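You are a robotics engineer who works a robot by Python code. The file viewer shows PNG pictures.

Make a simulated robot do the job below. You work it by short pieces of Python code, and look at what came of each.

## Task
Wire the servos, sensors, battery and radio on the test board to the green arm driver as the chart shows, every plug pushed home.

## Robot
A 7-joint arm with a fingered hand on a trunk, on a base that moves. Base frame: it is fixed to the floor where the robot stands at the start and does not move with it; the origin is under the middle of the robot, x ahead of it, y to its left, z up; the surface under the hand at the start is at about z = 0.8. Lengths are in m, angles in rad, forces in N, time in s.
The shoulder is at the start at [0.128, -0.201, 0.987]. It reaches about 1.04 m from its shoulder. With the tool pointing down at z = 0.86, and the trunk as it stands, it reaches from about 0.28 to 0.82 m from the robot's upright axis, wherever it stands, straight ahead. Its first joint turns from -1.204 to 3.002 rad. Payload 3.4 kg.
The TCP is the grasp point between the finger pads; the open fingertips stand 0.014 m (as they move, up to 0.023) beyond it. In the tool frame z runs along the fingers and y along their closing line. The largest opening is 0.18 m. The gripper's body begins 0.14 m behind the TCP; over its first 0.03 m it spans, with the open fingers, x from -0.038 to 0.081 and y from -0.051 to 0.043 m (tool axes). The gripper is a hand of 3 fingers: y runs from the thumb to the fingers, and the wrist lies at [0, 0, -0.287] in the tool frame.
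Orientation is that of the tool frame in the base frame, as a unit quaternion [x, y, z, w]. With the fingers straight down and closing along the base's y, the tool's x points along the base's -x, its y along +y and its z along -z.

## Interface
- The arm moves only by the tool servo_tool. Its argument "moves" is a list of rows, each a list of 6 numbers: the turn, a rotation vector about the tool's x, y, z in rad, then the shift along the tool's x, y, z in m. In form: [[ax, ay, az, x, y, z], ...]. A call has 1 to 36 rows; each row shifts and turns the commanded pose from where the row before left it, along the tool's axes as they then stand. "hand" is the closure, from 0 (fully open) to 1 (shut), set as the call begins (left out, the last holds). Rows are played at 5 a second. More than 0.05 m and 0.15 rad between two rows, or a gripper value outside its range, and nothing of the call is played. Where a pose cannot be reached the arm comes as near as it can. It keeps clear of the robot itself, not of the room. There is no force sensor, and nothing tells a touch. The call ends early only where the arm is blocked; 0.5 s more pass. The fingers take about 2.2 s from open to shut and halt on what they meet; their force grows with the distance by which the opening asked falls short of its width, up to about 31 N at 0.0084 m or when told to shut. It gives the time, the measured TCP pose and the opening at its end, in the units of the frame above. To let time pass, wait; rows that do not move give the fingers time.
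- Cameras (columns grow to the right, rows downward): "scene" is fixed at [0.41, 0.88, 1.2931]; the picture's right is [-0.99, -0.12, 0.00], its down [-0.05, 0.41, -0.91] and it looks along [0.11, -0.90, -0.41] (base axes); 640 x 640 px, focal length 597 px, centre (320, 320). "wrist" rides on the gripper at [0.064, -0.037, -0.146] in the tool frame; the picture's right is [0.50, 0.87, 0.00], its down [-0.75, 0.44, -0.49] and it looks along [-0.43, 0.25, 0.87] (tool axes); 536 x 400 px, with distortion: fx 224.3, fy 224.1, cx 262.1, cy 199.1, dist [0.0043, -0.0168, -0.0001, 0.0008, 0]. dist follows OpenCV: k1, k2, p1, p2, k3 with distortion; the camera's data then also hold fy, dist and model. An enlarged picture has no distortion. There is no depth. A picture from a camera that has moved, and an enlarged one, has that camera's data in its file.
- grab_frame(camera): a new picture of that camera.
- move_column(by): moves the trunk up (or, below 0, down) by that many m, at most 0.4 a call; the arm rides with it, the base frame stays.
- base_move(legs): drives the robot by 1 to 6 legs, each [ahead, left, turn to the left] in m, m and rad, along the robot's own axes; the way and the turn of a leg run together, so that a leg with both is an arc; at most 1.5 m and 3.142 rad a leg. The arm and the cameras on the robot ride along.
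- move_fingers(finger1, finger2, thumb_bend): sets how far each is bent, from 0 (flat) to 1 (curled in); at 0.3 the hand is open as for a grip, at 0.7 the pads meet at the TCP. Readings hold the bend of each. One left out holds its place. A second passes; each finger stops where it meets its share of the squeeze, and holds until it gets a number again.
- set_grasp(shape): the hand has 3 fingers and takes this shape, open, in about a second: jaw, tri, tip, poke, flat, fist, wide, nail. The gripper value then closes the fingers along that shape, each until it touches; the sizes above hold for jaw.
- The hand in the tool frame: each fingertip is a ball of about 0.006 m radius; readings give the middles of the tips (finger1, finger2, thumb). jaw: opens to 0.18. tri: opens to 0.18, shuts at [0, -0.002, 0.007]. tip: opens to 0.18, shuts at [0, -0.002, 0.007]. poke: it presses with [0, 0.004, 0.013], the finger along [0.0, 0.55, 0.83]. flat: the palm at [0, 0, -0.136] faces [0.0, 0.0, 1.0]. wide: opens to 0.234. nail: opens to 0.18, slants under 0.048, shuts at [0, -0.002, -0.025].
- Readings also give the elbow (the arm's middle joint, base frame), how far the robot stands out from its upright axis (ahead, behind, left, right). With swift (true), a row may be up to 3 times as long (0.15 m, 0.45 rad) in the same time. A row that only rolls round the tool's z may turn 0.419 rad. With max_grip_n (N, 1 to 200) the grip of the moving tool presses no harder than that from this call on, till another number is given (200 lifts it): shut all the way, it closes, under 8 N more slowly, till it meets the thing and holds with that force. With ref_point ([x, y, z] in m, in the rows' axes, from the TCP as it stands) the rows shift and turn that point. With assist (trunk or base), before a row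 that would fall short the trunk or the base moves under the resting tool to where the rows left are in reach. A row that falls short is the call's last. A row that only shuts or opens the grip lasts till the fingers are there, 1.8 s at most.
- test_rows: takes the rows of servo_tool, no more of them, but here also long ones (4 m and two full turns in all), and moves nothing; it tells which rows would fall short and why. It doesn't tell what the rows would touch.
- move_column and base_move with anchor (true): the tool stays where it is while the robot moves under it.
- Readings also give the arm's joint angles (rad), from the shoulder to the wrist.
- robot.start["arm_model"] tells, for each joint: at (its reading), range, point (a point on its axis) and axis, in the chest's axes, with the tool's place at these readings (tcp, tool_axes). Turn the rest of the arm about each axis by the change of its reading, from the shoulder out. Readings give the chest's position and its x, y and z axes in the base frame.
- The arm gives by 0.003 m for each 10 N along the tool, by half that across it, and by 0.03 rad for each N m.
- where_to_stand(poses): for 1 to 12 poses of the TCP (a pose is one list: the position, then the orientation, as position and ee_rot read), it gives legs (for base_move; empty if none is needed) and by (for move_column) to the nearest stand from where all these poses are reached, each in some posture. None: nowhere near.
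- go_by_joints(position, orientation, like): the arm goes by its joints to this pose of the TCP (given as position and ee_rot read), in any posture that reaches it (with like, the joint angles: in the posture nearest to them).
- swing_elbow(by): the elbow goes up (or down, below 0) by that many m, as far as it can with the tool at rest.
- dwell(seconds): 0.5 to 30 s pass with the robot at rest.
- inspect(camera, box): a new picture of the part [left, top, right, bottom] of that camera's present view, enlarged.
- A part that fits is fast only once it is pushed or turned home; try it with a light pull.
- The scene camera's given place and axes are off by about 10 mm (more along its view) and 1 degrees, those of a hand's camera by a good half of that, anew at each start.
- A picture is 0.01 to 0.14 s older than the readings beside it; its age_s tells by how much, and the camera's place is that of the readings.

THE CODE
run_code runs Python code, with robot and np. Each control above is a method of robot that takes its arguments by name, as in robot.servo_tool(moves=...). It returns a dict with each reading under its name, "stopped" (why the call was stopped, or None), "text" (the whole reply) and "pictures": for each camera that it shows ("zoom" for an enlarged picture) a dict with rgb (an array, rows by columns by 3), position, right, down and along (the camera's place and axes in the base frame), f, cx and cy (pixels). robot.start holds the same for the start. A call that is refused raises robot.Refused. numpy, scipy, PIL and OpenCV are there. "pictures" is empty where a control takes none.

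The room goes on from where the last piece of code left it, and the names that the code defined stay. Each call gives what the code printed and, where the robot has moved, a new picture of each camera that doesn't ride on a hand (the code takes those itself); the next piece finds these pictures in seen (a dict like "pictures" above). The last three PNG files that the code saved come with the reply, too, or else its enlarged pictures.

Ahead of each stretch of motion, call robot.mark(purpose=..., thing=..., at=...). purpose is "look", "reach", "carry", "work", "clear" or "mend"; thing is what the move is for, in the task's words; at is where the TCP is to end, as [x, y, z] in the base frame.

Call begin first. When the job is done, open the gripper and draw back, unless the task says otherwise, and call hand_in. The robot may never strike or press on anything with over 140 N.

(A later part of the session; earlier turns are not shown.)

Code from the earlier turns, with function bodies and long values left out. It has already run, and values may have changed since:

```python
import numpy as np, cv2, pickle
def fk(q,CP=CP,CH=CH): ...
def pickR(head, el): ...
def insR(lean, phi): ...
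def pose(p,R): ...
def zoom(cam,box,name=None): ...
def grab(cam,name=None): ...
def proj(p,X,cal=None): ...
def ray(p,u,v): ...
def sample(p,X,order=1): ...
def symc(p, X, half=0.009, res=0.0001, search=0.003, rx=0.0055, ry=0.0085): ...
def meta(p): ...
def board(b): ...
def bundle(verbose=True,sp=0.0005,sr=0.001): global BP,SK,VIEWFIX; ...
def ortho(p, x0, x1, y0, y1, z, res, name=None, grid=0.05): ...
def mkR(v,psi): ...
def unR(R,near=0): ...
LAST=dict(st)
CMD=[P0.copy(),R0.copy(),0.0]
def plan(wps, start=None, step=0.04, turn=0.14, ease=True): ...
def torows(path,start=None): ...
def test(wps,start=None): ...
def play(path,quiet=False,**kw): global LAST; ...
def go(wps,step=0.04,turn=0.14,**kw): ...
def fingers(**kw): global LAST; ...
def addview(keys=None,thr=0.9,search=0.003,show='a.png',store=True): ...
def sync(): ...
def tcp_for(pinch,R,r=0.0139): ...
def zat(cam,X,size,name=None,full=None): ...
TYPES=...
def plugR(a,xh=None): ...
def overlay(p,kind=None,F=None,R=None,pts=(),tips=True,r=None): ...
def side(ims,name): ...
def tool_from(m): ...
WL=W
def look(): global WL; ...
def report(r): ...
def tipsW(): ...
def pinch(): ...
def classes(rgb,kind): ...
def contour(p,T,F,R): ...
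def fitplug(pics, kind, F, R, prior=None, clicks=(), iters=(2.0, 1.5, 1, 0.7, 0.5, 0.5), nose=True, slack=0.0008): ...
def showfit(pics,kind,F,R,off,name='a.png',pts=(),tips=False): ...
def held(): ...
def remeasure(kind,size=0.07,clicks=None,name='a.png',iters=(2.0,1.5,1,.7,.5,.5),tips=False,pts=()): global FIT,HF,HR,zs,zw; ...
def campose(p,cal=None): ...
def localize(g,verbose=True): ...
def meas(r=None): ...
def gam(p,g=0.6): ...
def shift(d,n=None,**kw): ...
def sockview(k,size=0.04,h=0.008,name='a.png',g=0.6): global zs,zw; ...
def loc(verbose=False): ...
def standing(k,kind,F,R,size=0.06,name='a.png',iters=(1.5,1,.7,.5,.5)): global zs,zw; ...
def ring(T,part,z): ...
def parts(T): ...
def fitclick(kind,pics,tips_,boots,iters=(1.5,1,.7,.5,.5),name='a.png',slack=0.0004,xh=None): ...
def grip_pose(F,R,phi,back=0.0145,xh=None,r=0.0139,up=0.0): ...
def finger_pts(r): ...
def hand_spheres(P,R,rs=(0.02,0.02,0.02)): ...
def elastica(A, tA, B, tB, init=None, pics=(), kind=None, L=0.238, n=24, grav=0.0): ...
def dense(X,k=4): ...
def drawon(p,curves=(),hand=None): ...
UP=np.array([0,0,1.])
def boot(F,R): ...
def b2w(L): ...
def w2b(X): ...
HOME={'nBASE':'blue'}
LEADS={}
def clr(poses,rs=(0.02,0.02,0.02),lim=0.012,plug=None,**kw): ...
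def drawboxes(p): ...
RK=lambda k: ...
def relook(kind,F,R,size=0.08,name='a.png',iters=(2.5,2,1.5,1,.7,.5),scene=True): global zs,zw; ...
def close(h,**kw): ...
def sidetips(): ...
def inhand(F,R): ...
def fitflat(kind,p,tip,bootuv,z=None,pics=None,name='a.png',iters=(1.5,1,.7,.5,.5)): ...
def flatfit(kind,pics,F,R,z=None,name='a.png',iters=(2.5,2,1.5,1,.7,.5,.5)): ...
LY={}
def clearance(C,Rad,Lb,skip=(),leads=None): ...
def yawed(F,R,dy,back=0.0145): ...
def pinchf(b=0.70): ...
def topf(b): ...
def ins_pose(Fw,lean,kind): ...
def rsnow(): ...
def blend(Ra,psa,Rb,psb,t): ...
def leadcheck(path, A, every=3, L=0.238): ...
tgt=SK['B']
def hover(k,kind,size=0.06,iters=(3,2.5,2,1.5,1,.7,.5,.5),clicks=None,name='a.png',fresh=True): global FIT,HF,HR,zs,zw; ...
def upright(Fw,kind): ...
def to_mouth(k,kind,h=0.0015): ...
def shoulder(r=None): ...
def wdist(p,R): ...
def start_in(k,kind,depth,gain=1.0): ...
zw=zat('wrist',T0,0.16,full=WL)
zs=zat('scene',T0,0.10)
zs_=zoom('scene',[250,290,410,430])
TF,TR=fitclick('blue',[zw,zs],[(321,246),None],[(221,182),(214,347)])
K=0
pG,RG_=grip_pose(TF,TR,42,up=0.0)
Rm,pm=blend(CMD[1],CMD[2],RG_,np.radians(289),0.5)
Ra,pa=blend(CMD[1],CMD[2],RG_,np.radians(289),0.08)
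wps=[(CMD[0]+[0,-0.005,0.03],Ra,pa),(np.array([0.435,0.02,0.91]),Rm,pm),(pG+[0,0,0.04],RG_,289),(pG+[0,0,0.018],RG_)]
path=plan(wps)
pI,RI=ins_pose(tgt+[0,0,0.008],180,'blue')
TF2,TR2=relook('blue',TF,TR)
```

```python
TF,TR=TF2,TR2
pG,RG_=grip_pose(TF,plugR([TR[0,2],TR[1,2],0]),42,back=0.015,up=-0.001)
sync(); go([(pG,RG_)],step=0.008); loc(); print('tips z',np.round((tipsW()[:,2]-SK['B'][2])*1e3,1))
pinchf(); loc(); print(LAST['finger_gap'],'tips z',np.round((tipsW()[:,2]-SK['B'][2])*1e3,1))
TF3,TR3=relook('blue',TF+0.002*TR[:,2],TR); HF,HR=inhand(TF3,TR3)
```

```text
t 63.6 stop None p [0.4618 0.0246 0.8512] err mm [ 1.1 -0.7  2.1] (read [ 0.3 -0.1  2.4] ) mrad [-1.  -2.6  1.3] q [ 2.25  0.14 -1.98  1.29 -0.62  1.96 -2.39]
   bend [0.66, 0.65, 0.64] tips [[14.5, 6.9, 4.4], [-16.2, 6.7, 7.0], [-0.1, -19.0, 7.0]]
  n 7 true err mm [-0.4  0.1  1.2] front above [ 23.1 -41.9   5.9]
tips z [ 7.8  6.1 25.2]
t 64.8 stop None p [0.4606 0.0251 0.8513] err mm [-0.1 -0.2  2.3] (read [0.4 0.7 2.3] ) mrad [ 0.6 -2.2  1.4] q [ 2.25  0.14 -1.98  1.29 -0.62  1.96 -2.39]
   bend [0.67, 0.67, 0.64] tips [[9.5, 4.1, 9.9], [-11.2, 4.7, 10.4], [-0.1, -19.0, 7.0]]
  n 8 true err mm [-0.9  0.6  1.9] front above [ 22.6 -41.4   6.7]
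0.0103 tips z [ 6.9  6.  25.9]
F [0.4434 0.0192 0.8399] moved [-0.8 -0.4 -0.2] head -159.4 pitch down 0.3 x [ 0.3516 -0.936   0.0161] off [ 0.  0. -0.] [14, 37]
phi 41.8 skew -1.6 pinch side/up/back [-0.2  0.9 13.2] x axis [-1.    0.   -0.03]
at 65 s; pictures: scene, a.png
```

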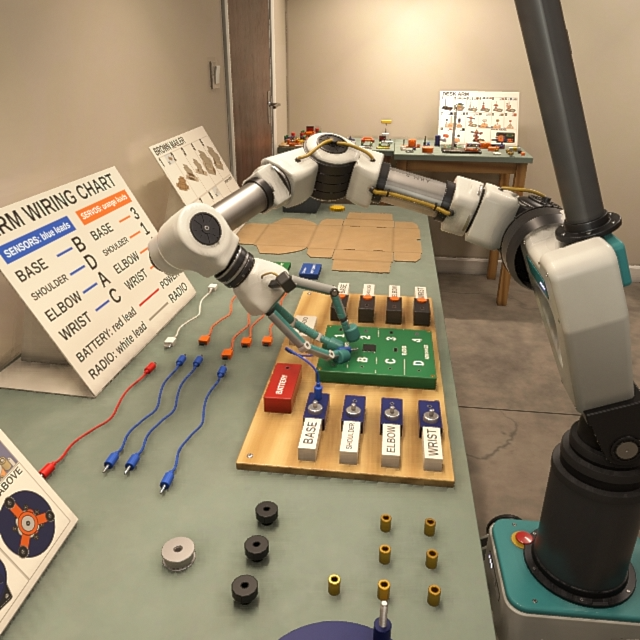

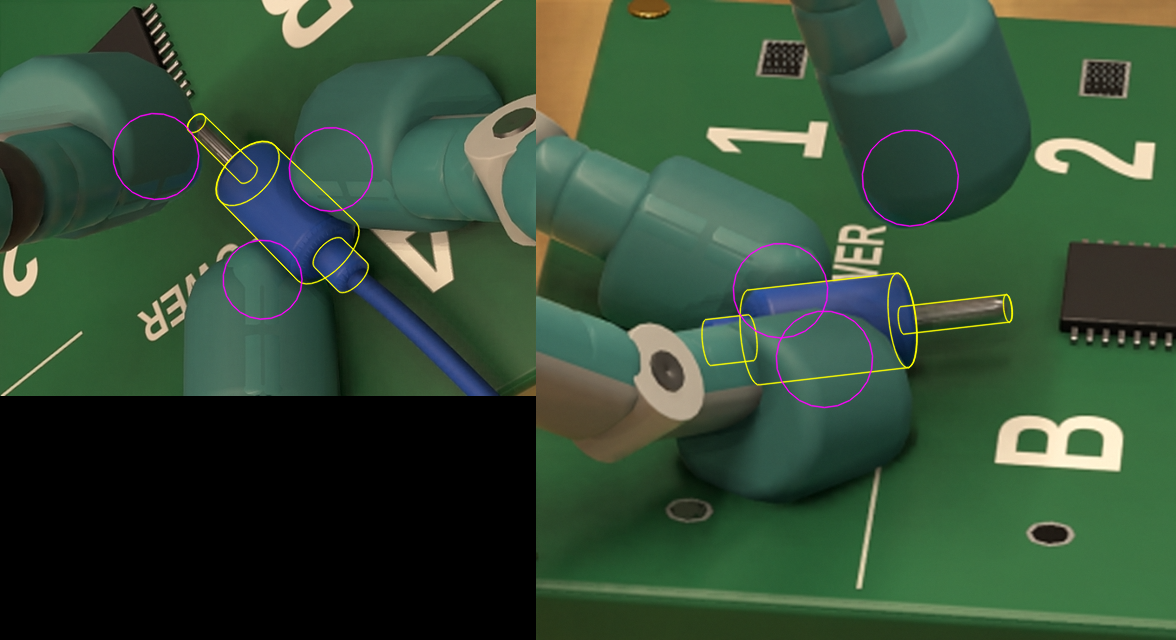

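```python
topf(0.665); loc()
robot.mark(purpose='carry',thing='blue lead, second plug',at=(SK['B']+[0,0,0.03]).tolist())
sync(); LEAN=180
pI,RI=ins_pose(tgt+[0,0,0.020],LEAN,'blue'); Rm,pm=blend(CMD[1],CMD[2],RI,np.radians(270),0.5); Ra,pa=blend(CMD[1],CMD[2],RI,np.radians(270),0.05)
wps=[(CMD[0]+[0,0,0.018],Ra,pa),(np.array([0.437,0.043,0.888]),Rm,pm),(pI+[0,0,0.010],RI,270),(pI,RI)]
path=plan(wps,step=0.02); print(len(path),clr(path[1:],rs=rsnow(),plug='blue',skip=['b1']),test(wps+[(pI-[0,0,0.015],RI)]),wdist(pI,RI))
play(path); hover('B','blue')
```

```text
t 65.7 stop None p [0.4598 0.0259 0.851 ] err mm [-0.9  0.6  2. ] (read [0.4 0.6 2.4] ) mrad [ 3.7 -0.7 -0.8] q [ 2.25  0.14 -1.98  1.29 -0.62  1.96 -2.39]
   bend [0.67, 0.67, 0.66] tips [[9.5, 4.1, 9.9], [-11.2, 4.7, 10.4], [-0.4, -14.8, 6.8]]
  n 8 true err mm [-0.9  0.6  2. ] front above [ 20.3 -43.2   5.5]
14 {'driver': (6.3, 'tip', 12)} (5, 'every row is in reach') 0.2893110567720925
t 69.1 stop None p [0.4145 0.0616 0.8715] err mm [ 2.4 -1.4 -0.8] (read [ 2.6 -0.5 -0.9] ) mrad [-3.6 -2.7  0.2] q [ 2.7   0.07 -1.54  2.33 -1.55  1.56 -0.87]
   bend [0.66, 0.67, 0.66] tips [[11.5, 7.6, 10.7], [-8.7, 4.8, 11.8], [-0.4, -14.8, 6.8]]
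  n 3 true err mm [ 2.5 -0.3 -1.7] front above [ 2.5 -0.3 18.3]
phi 34.2 skew 7.3 pinch side/up/back [ 0.5  2.6 14.7] x axis [-0.99 -0.08  0.1 ]
tip offset [10.   5.2  4. ] top leans [-7.6 -8.7]  [22, 17]
at 69 s; pictures: scene, a.png
```

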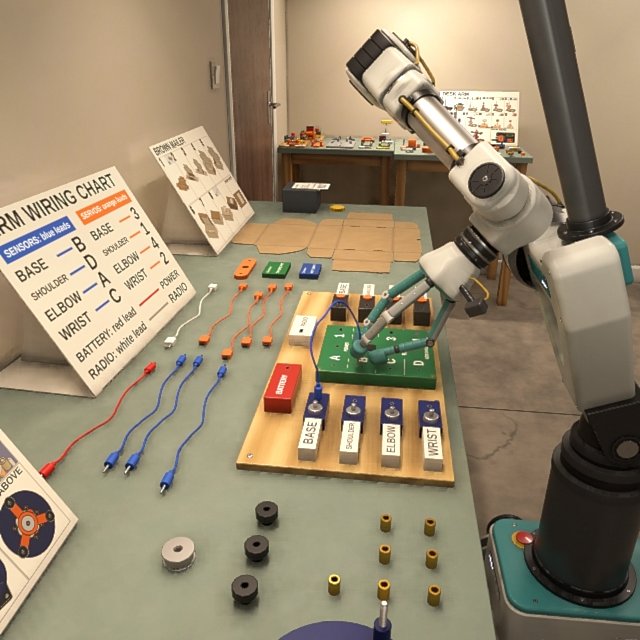

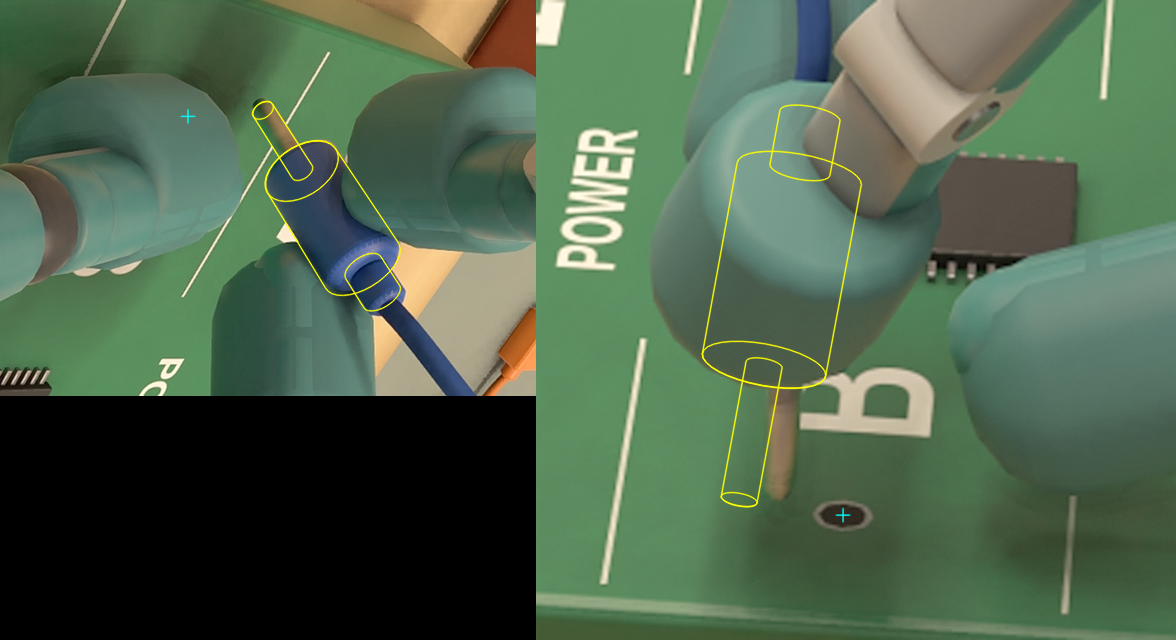

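```python
def hover(k,kind,size=0.06,iters=(3,2.5,2,1.5,1,.7,.5,.5),clicks=None,name='a.png',fresh=True):
    global zw,zs,HF,HR,FIT
    if fresh:
        loc(); c=SK[k]+[0,0,0.021 if kind=='blue' else 0.017]; zw=zat('wrist',c,size*1.25,full=WL); zs=zat('scene',c,size)
    F,R=held(); T=TYPES[kind]; P,Rt=meas(); pn=P+Rt@sidetips().mean(0); xv=(Rt@RK(K).T)[:,0]
    cl=[(dict(w=zw,s=zs)[c],L,uv) for c,L,uv in clicks or ()]
    def pr(F,R):
        d=pn-F; a=R[:,2]; u=np.cross(xv,a); u/=np.linalg.norm(u); return np.array([d@np.cross(a,u)/0.0008,(d@u-0.0015)/0.001])
    F,R,off,n=fitplug([zw,zs],kind,F,R,iters=iters,slack=0.0002,clicks=cl,prior=pr); HF,HR=inhand(F,R); FIT=(F,R)
    x=R[:,0]; yaw=(np.degrees(np.arctan2(x[1],x[0])-np.pi/2-BP[2])+90)%180-90
    print('tip offset',np.round((F+T['nl']*R[:,2]-SK[k])*1e3,1),'top leans',np.round(-np.degrees(R[:2,2]),1),'' if T['round'] else f'yaw {yaw:.1f}',n)
    side([overlay(gam(p,0.7),kind,F,R,pts=[SK[k]],tips=False) for p in (zw,zs)],name)
TB=[0,0,0.0125]; BB=[0,0,-0.0255]
hover('B','blue',fresh=False,iters=(1,.7,.5,.5),clicks=[('w',TB,(262,108)),('s',TB,(243,486)),('w',BB,(386,297))])
```

```text
phi 38.0 skew 8.8 pinch side/up/back [-0.4  0.8 13.5] x axis [-0.99 -0.1   0.12]
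tip offset [6.4 7.  5. ] top leans [ -3.8 -10.3]  [22, 34]
at 69 s; pictures: a.png
```

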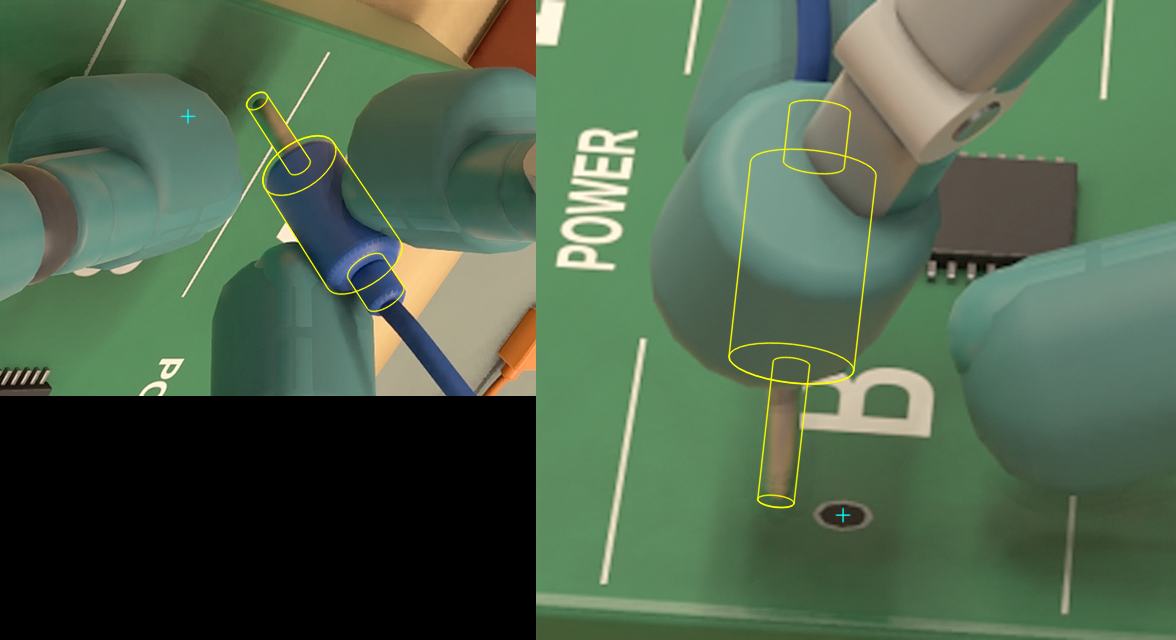

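```python
robot.mark(purpose='work',thing='blue plug into driver socket B',at=(meas()[0]-[0,0,0.012]).tolist())
sync(); p,R=upright(tgt+[0,0,0.0175],'blue'); print(wdist(p,R),test([(p,R),(p-[0,0,0.012],R)]))
go([(p,R)],step=0.006,turn=0.1); hover('B','blue',iters=(2,1.5,1,.7,.5,.5))
```

```text
0.32902284736212845 (1, 'every row is in reach')
t 70.2 stop None p [0.4099 0.0603 0.871 ] err mm [-0.4 -1.2  0.3] (read [ 0.3 -0.7 -0.5] ) mrad [ 2.3  2.4 -2. ] q [ 2.69  0.01 -1.56  2.21 -1.44  1.62 -1.04]
   bend [0.66, 0.67, 0.66] tips [[11.5, 7.6, 10.7], [-8.7, 4.8, 11.8], [-0.4, -14.8, 6.8]]
  n 7 true err mm [ 0.  -0.  -0.2] front above [-0.1  0.1 17.2]
phi 40.5 skew 10.5 pinch side/up/back [ 0.   2.  13.7] x axis [-0.98 -0.11  0.14]
tip offset [-0.3  0.2  3. ] top leans [ 2.7 -1.8]  [29, 16]
at 70 s; pictures: scene, a.png
```

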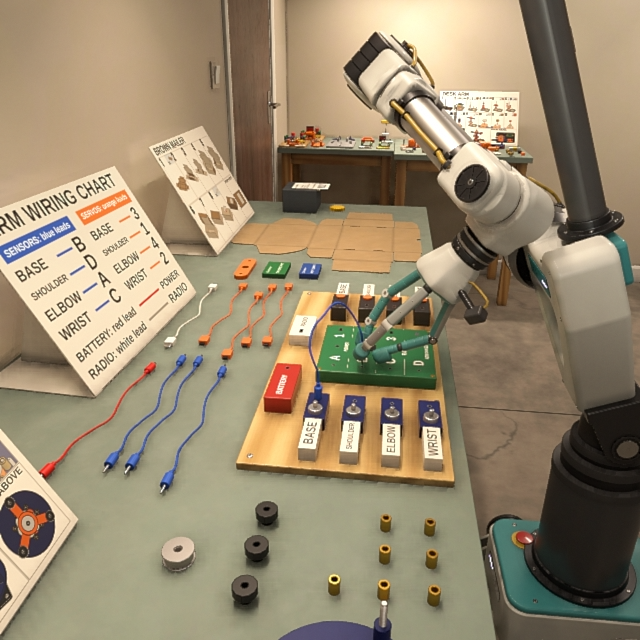

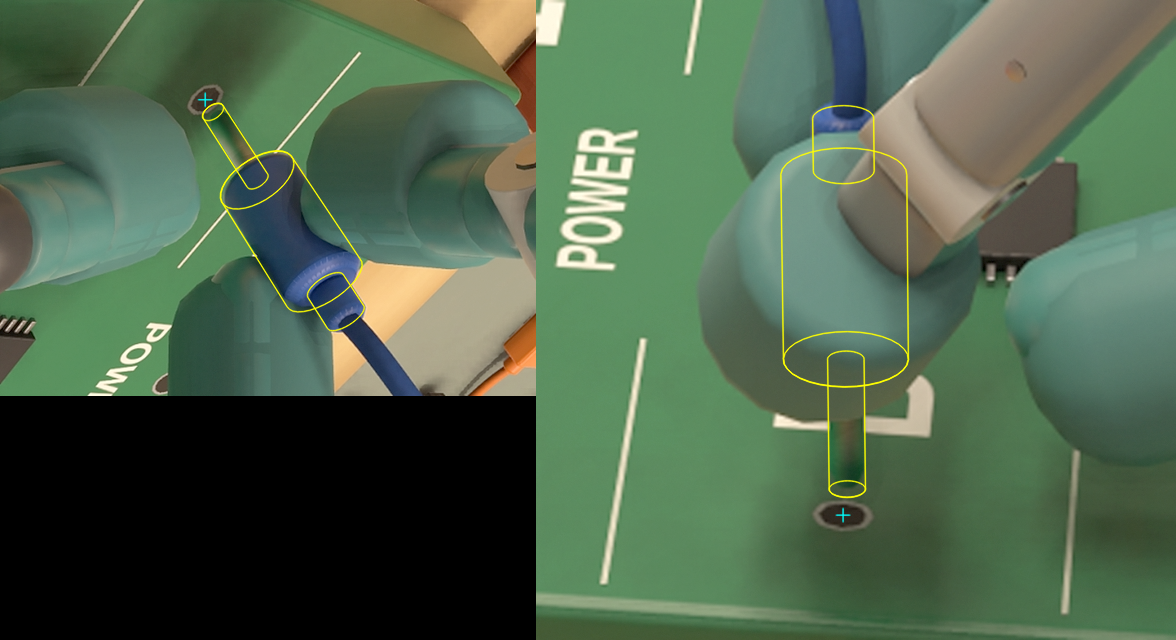

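```python
def start_in(k,kind,depth,bias=0.001):
    sync(); F,R=held(); tip=F+TYPES[kind]['nl']*R[:,2]-SK[k]; d=np.array([-tip[0],-tip[1],0]); c=CMD[0].copy()
    ln=-CMD[1][:,2].copy(); ln[2]=0; ln/=np.linalg.norm(ln)
    play([(c+d+ln*b-[0,0,z],CMD[1],CMD[2]) for z,b in ((tip[2]*0.4,0),(tip[2]+0.0003,0),(tip[2]+depth*0.5,bias*.3),(tip[2]+depth,bias))])
start_in('B','blue',0.0075); loc()
F1,R1=standing('B','blue',tgt+[0,0,0.009],held()[1],iters=(2.5,2,1.5,1,.7,.5)); inhand(F1,R1);
```

```text
t 71.4 stop None p [0.4097 0.0602 0.8614] err mm [ 0.1 -1.3  1.5] (read [-0.9 -0.7  1.5] ) mrad [-0.4 -2.5 -1.3] q [ 2.68 -0.01 -1.58  2.22 -1.45  1.62 -1.02]
   bend [0.66, 0.67, 0.66] tips [[10.6, 8.8, 11.3], [-8.7, 4.8, 11.8], [-0.4, -14.8, 6.8]]
  n 8 true err mm [-0.3 -0.8  2. ] front above [-0.6 -1.   8.5]
front [ 0.4 -0.9 10.1] top leans deg [ 2.5 -4.5] [6, 3]
phi 40.4 skew 13.2 pinch side/up/back [-0.1  2.2 12.4] x axis [-0.97 -0.14  0.18]
at 71 s; pictures: scene, a.png
```

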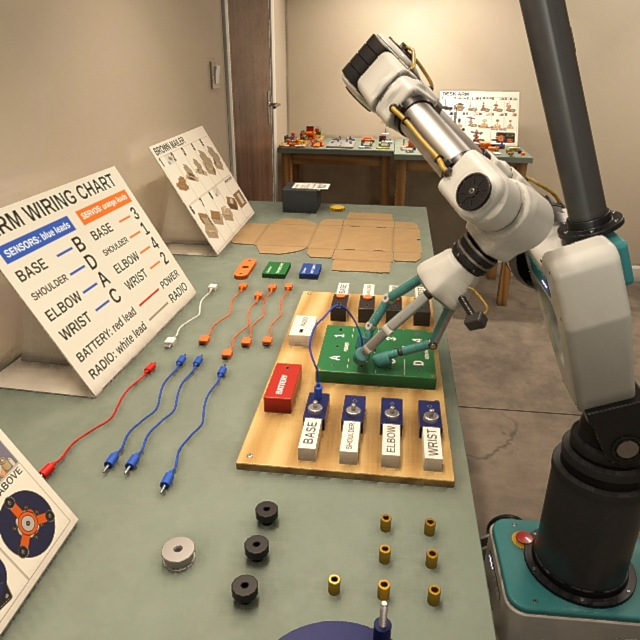

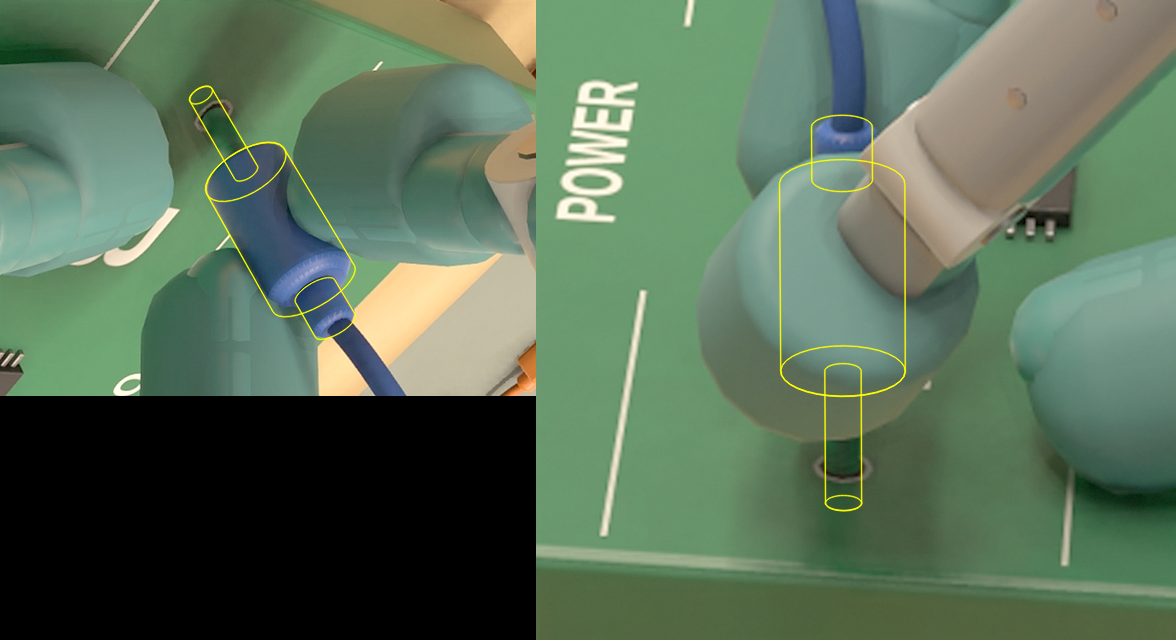

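```python
shift([0,0.0008,-0.002],1); loc()
F1,R1=standing('B','blue',tgt+[0,0,0.009],held()[1],iters=(1.5,1,.7,.5),name='b.png')
def to_shoulder(k,kind,front,lean,hand=0.89):
    T=TYPES[kind]; sync(); sh=front+T['L']; c=CMD[0].copy(); R0_=CMD[1].copy(); ps=CMD[2]
    Rv=insR(lean,0)@RK(K); Rm,pm=blend(R0_,ps,Rv,ps,0.5); V=RK(K).T
    wps=[(c+[0,0,0.006],R0_),(SK[k]+[0,0,sh+0.006]-Rm@V@np.array([0,0.004,0.007]),Rm),(SK[k]+[0,0,sh+0.0078+0.007],Rv)]
    play([(c,R0_,ps)]+plan(wps,step=0.01,ease=False),hand=hand)
to_shoulder('B','blue',0.009,180); loc()
F1,R1=standing('B','blue',tgt+[0,0,0.009],plugR([-0.0,0.0,-1],[0,1,0]),iters=(2.5,2,1.5,1,.7,.5)); print(np.round((tipsW()-tgt)*1e3,1))
```

```text
t 72.0 stop None p [0.4085 0.0607 0.8595] err mm [-1.2 -1.7  1.6] (read [-0.7 -1.1  1.4] ) mrad [-0.6 -2.5 -1.7] q [ 2.68 -0.01 -1.58  2.22 -1.46  1.62 -1.01]
   bend [0.66, 0.67, 0.66] tips [[10.3, 10.7, 11.3], [-8.7, 4.8, 11.8], [-0.4, -14.8, 6.8]]
  n 7 true err mm [-0.5 -0.5  1.1] front above [-0.8  0.   5.6]
front [ 0.7 -0.5  9.2] top leans deg [ 4.4 -2.5] [3, 0]
t 75.0 stop None p [0.4238 0.0601 0.8777] err mm [ 0.8 -2.3 -0.5] (read [-0.5 -1.1 -0.8] ) mrad [-2.1 -4.4  4. ] q [ 2.38  0.31 -1.53  1.91 -1.13  1.6  -1.53]
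   bend [0.65, 0.65, 0.65] tips [[13.5, 7.9, 8.1], [-14.7, 8.4, 6.8], [-0.3, -17.4, 6.3]]
  n 10 true err mm [ 0.3 -0.7 -1.2] front above [-0.8  2.8 19.8]
front [ 0.7 -0.4  8.3] top leans deg [ 4.  -1.3] [14, 21]
[[  8.2  12.9  34.5]
 [  8.8 -15.3  35.9]
 [-17.1  -1.1  36.2]]
at 75 s; pictures: scene, b.png, a.png
```

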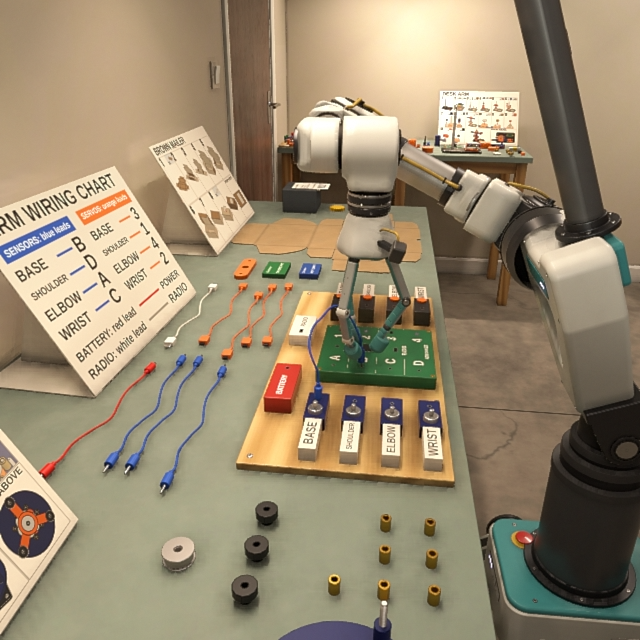

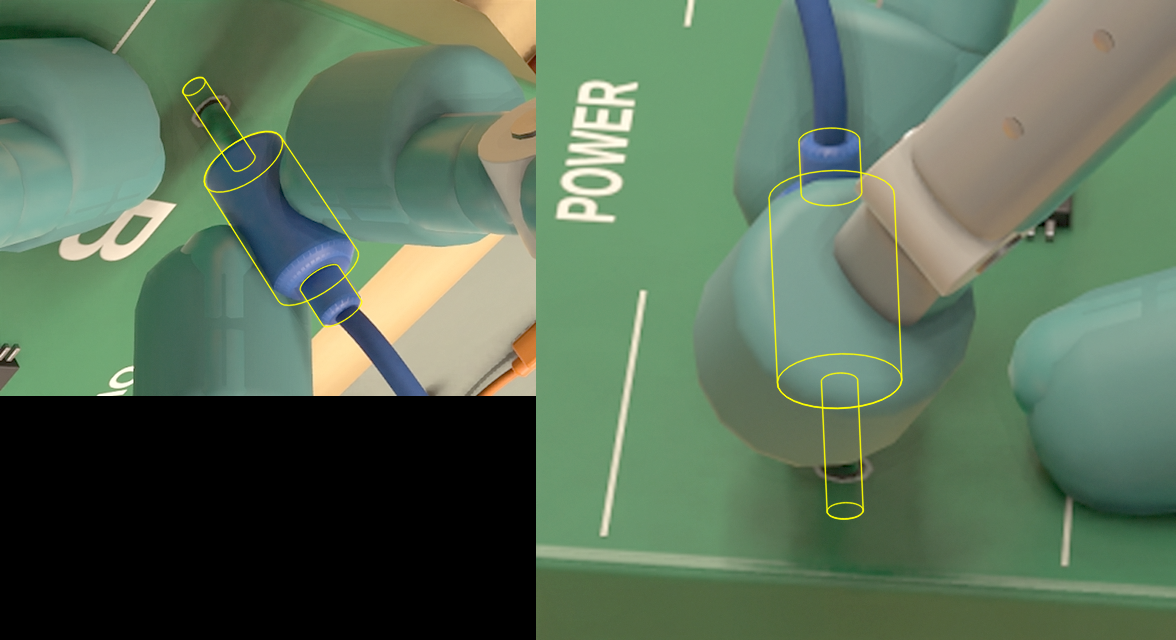

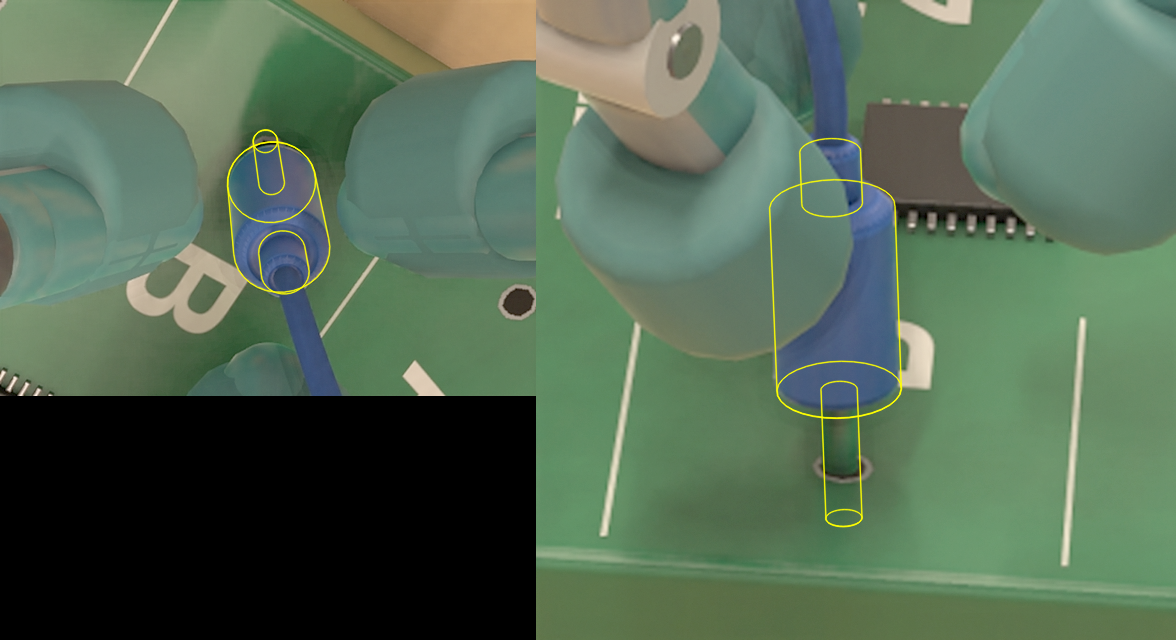

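```python
def press(k,kind,top,final=0.0245,hand=0.972):
    sync(); c=CMD[0].copy(); R=CMD[1]; ps=CMD[2]; a=np.array([top[0],top[1],c[2]]); e=np.array([*(SK[k][:2]*0.75+a[:2]*0.25),SK[k][2]+final])
    n=int(np.ceil((a[2]-e[2])/0.004))
    play([(a,R,ps),(a,R,ps)]+[(a+(e-a)*(i+1)/n,R,ps) for i in range(n)],hand=hand)
def homeview(k,kind,name='a.png',size=0.055):
    c=SK[k]+[0,0,0.014]; a=zat('wrist',c,size*1.3,full=WL); b=zat('scene',c,size); R=plugR([0,0,-1],[-np.sin(BP[2]),np.cos(BP[2]),0])
    side([overlay(gam(p,0.7),kind,SK[k],R,tips=False) for p in (a,b)],name)
press('B','blue',F1-0.02*R1[:,2]); loc(); print(np.round((meas()[0]-tgt)*1e3,1)); homeview('B','blue')
```

```text
t 76.7 stop None p [0.4246 0.0634 0.8643] err mm [1.1 1.2 5.4] (read [0.5 0.9 6. ] ) mrad [-1.8 -0.1 -0.4] q [ 2.36  0.31 -1.54  1.92 -1.16  1.58 -1.52]
   bend [0.71, 0.69, 0.68] tips [[5.5, 3.4, 5.0], [-6.6, 4.8, 5.8], [0.8, -7.9, 5.9]]
  n 10 true err mm [0.2 1.5 5. ] front above [-0.4  4.7  6.6]
[ 0.7  1.3 29.5]
at 77 s; pictures: scene, a.png
```

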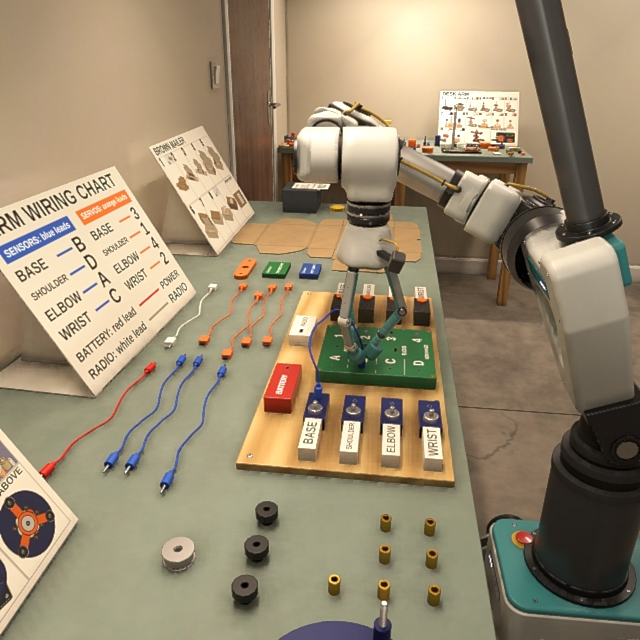

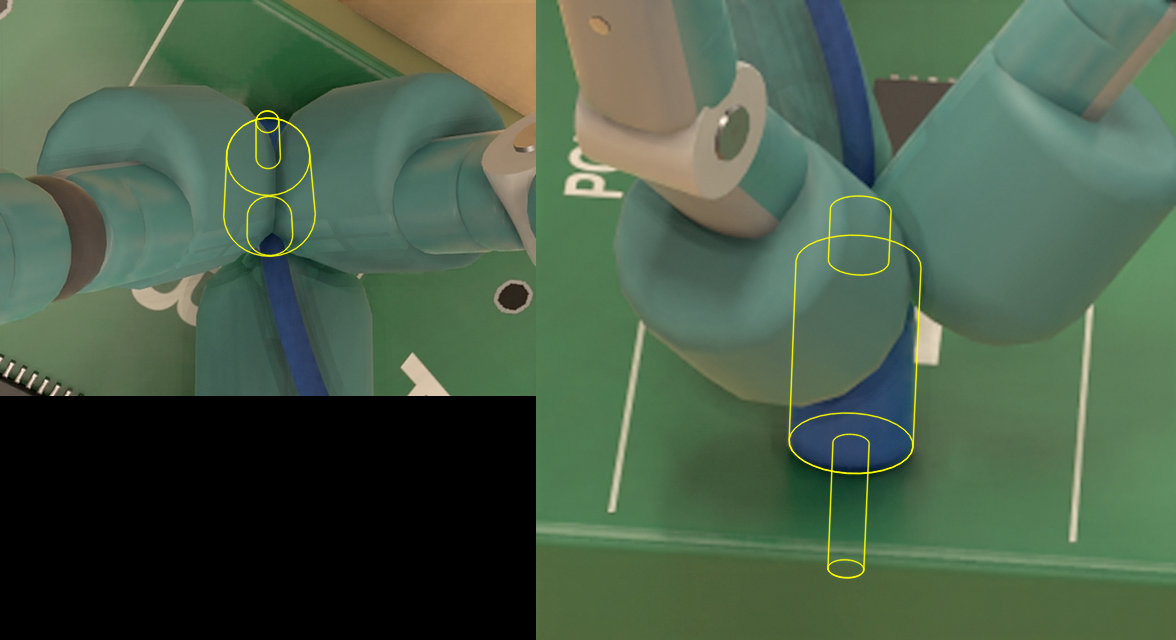

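```python
HOME['B']='blue'
def trace(name,kind,A,tA,B,tB,init=None,box=(230,230,470,470),out='b.png',use_wrist=True):
    zs_=zoom('scene',list(box)); pics=[WL,zs_] if use_wrist else [zs_]
    LEADS[name]=elastica(A,tA,B,tB,init=init,pics=pics,kind=kind)
    if out: side([drawon(WL,[LEADS[name]]),drawon(zs_,[LEADS[name]])],out)
top=lambda k:SK[k]+0.0255*UP
trace('b1','blue',top('nBASE'),UP,top('B'),UP); print(LEADS['b1'][::4])
K=0; kind,TF,TR=LY['b2n']
pG,RG_=grip_pose(TF,TR,42,back=0.0155,up=-0.001)
sync(); c=CMD[0].copy(); Rv=CMD[1].copy(); Rm,pm=blend(Rv,CMD[2],RG_,np.pi,0.55)
wps=[(c+[-0.002,-0.001,0.014],Rv),(c+[-0.02,-0.015,0.06],Rv),(c+[-0.01,0.0,0.125],Rv),(np.array([0.55,0.21,0.985]),Rm,pm),(pG+[0,0,0.05],RG_,180),(pG+[0,0,0.02],RG_)]
path=plan(wps); print(len(path),clr(path[1:],lim=0.02,skip=['B']),test(wps+[(pG,RG_)]))
```

```text
[[0.4813 0.1571 0.8579]
 [0.4898 0.1568 0.8964]
 [0.4901 0.1351 0.928 ]
 [0.4725 0.102  0.9394]
 [0.4563 0.0683 0.9288]
 [0.4345 0.0597 0.8976]
 [0.423  0.0625 0.8599]]
19 {'lead b1': (16.4, 'f0.0', 0), 'table': (16.8, 'f0.0', 17), 'b2n': (11.9, 'f1.0', 17), 'b3n': (18.2, 'f0.1', 17)} (7, 'every row is in reach')
at 77 s; pictures: scene, b.png
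```

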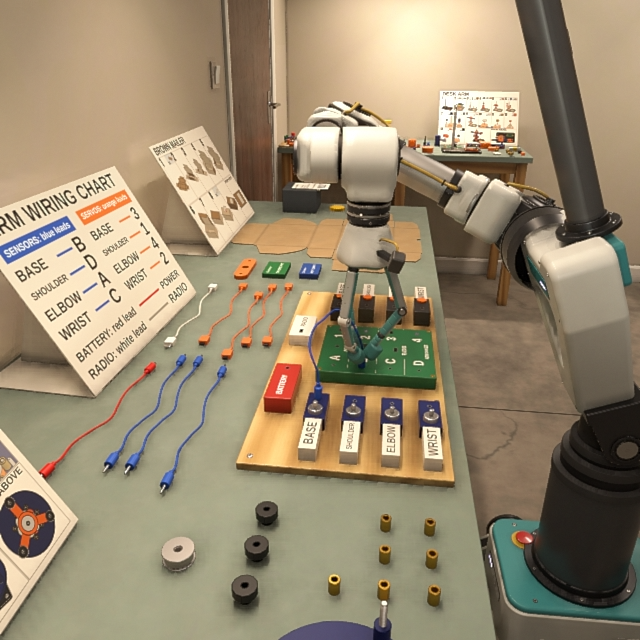

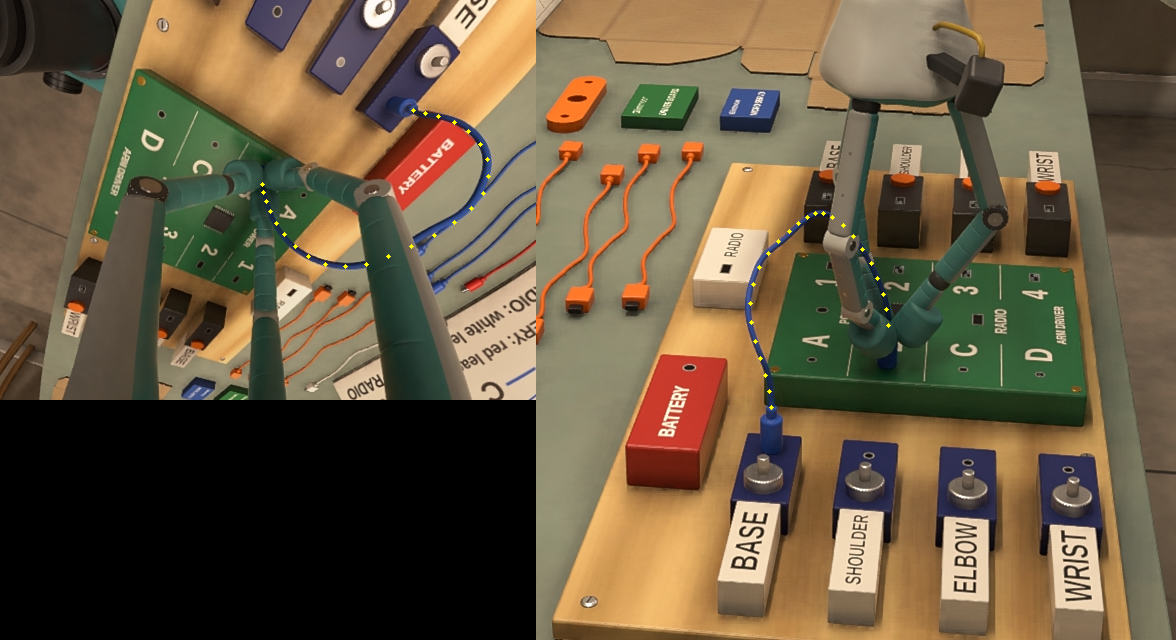

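```python
CMD[0]=CMD[0]-np.array([0.0002,0.0015,0.005])
path=plan(wps)
robot.mark(purpose='clear',thing='blue plug in socket B',at=wps[2][0].tolist())
play([(CMD[0]+[0,0,0.005],CMD[1],CMD[2])]+path[:4],hand=0.86,quiet=True)
robot.mark(purpose='reach',thing='second blue lead, first plug',at=pG.tolist())
play(path[4:]); loc()
TF2,TR2=relook('blue',TF,TR); homeview('B','blue','b.png')
```

```text
t 81.9 stop None p [0.6499 0.3129 0.834 ] err mm [ 1.  -1.  -1.1] (read [ 2.1  0.6 -1.4] ) mrad [-2.9  5.3 -4.4] q [ 2.01  0.16 -1.62  1.28 -1.04  0.82 -0.64]
   bend [0.64, 0.64, 0.65] tips [[16.3, 9.5, 6.7], [-17.0, 10.2, 6.4], [-0.1, -18.4, 8.5]]
no landmarks
  n 0 true err mm [ 1.  -1.  -1.1] front above [230.3 268.1 -14.8]
F [0.6486 0.329  0.8054] moved [-0.2 -0.9 -0.9] head 89.6 pitch down 0.1 x [-1.      0.0067 -0.0002] off [0.7 0.2 0. ] [66, 90]
at 82 s; pictures: scene, a.png, b.png
```

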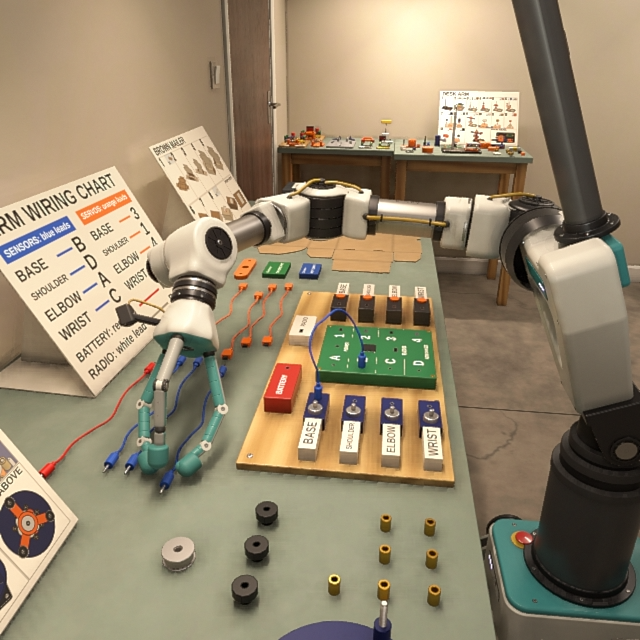

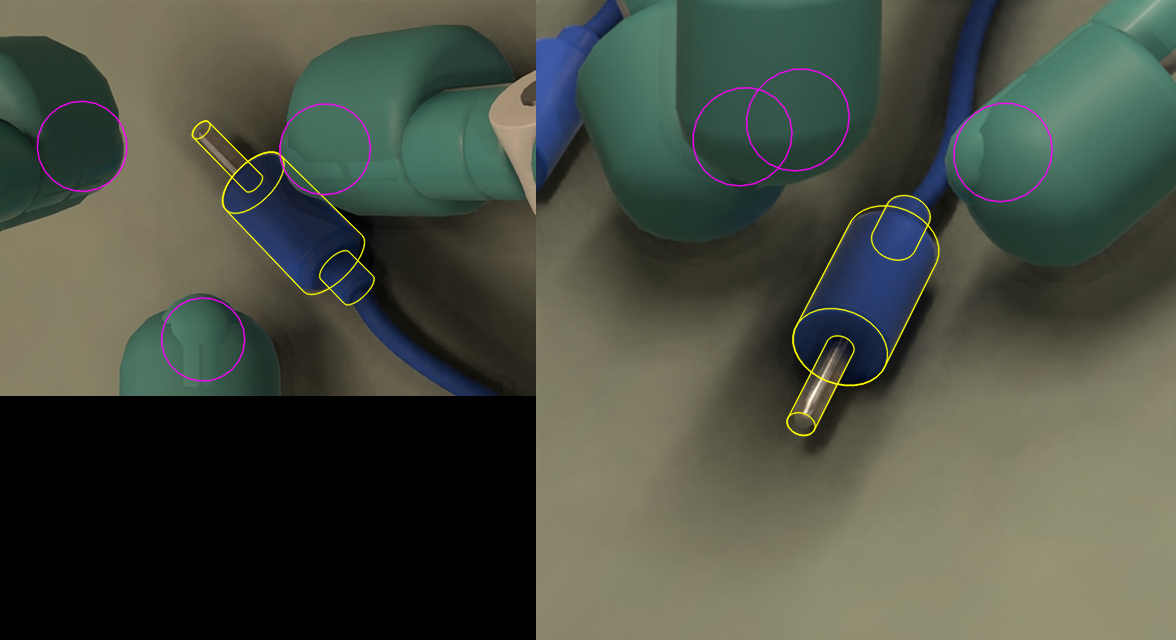

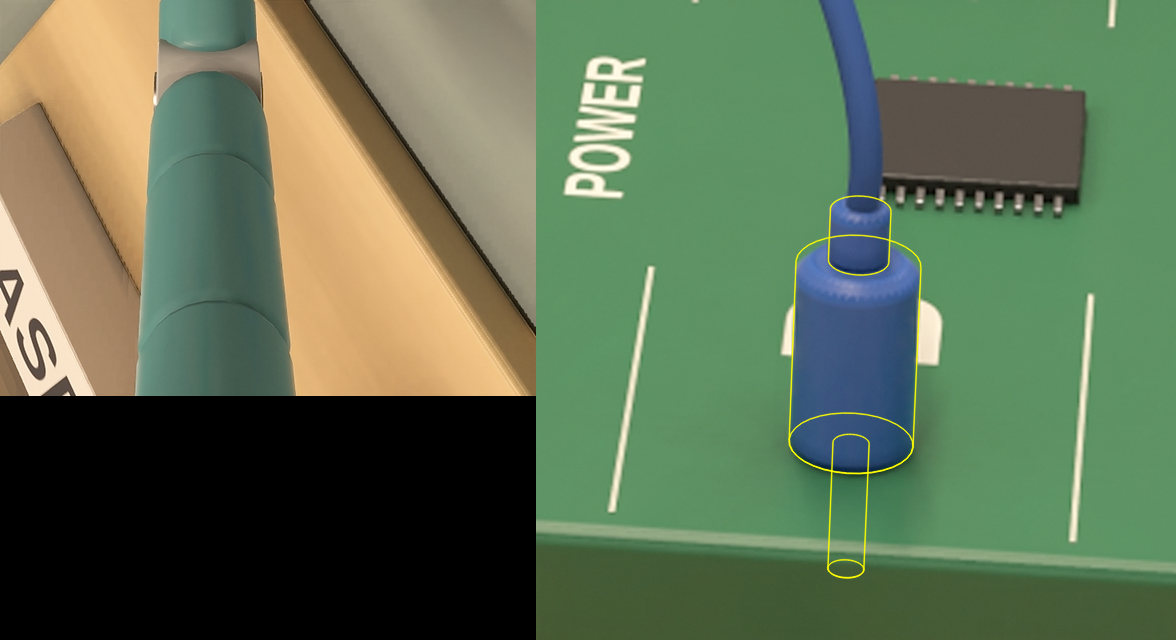

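```python
def grasp(kind,F,R,phi,back=0.0155,up=-0.001,top=0.665,b=0.70,xh=None):
    global HF,HR
    r=(TYPES[kind]['w']/2+0.006)/0.866
    pG,RG_=grip_pose(F,R,phi,back=back,up=up,r=r,xh=xh); RG_=RG_@RK(K)
    sync(); go([(pG,RG_)],step=0.008,quiet=True)
    fingers(**(dict(finger1=b,finger2=b,thumb_bend=top) if K==0 else dict(thumb_bend=b,finger2=b,finger1=top))); loc()
    F3,R3=relook(kind,F+0.002*R[:,2],R); HF,HR=inhand(F3,R3)
grasp('blue',TF2+[0,0,0.0003],plugR([TR2[0,2],TR2[1,2],0]),42)
```

```text
t 83.9 stop None p [0.6488 0.3123 0.8171] err mm [ 0.2 -0.6  2.5] (read [0.7 0.8 2.9] ) mrad [ 5.5  6.  -4.2] q [ 1.99  0.16 -1.66  1.29 -1.04  0.78 -0.65]
   bend [0.67, 0.67, 0.67] tips [[10.0, 5.3, 10.4], [-11.2, 5.2, 9.2], [0.0, -14.5, 8.0]]
no landmarks
  n 0 true err mm [ 0.2 -0.6  2.5] front above [229.3 267.6 -31.7]
F [0.6481 0.3315 0.8053] moved [-0.5  0.5 -0.4] head 89.4 pitch down 0.1 x [-0.9999  0.0113 -0.0014] off [ 0.8  0.4 -0. ] [32, 39]
phi 41.6 skew 0.0 pinch side/up/back [ 0.2  1.3 15.3] x axis [-1.    0.01  0.01]
at 84 s; pictures: scene, a.png
```

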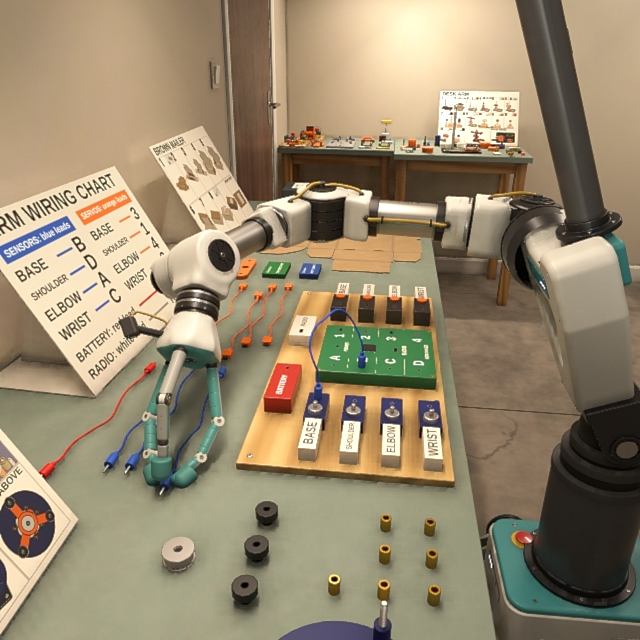

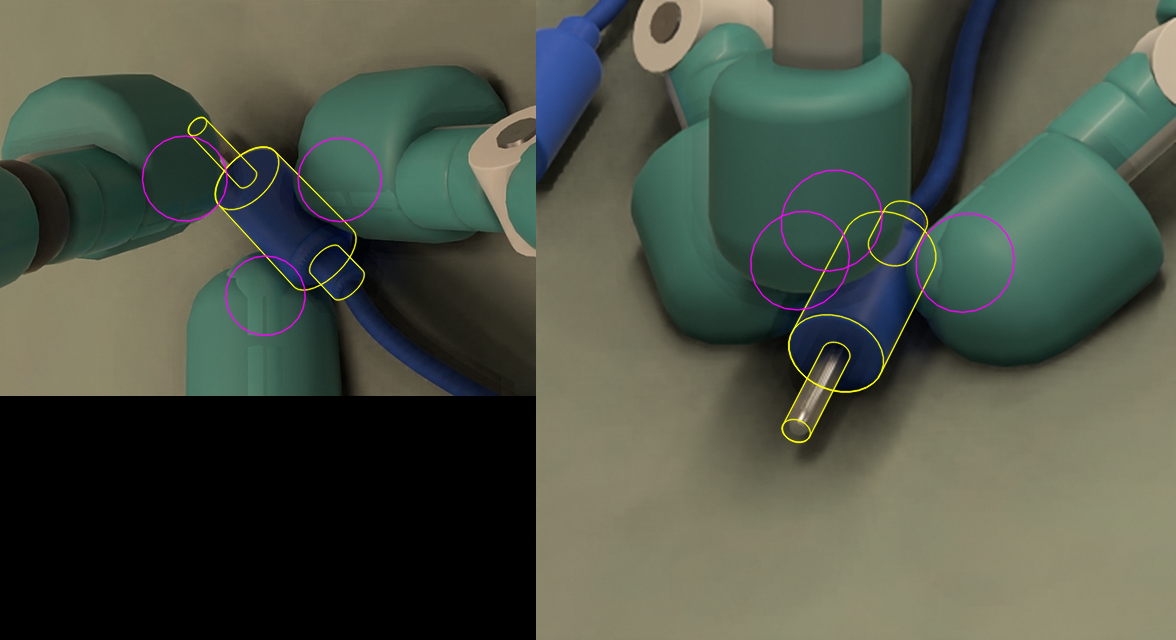

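```python
tgt=SK['nSH']; LY.pop('b2n'); LY.pop('b2f')
pI,RI=ins_pose(tgt+[0,0,0.020],175,'blue')
Ra,pa=blend(CMD[1],CMD[2],RI,np.radians(270),0.15); Rb,pb=blend(CMD[1],CMD[2],RI,np.radians(270),0.85)
wps=[(np.array([0.648,0.31,0.90]),Ra,pa),(np.array([0.545,0.245,1.01]),Rb,pb)]
print(test(wps+[(pI+[0.01,0.005,0.03],RI,270),(pI-[0,0,0.012],RI)]),wdist(pI,RI))
robot.mark(purpose='carry',thing='second blue lead to SHOULDER sensor',at=pI.tolist())
go(wps,step=0.035); loc()
F,R=held(); F3,R3=relook('blue',F,R); HF,HR=inhand(F3,R3)
```

```text
(7, 'every row is in reach') 0.40213499024341043
t 87.6 stop None p [0.5452 0.2462 1.0087] err mm [ 0.2  1.2 -1.3] (read [ 0.8  0.8 -0.5] ) mrad [-0.8  1.3 -3.6] q [ 2.72 -0.11 -1.56  1.43 -1.42  1.52 -1.27]
   bend [0.67, 0.66, 0.67] tips [[8.3, 6.2, 13.4], [-11.0, 6.3, 12.9], [0.0, -14.5, 8.0]]
  n 6 true err mm [ 1.5  1.1 -0.7] front above [126.7  89.7 156.6]
F [0.5584 0.2484 0.9873] moved [ 2.4  0.3 -1.7] head 116.3 pitch down 69.4 x [-0.2268 -0.9337 -0.277 ] off [-0.1 -0.1  0.1] [43, 68]
phi 46.0 skew 2.0 pinch side/up/back [-0.5  2.  14.9] x axis [-1.   -0.02  0.03]
at 88 s; pictures: scene, a.png
```

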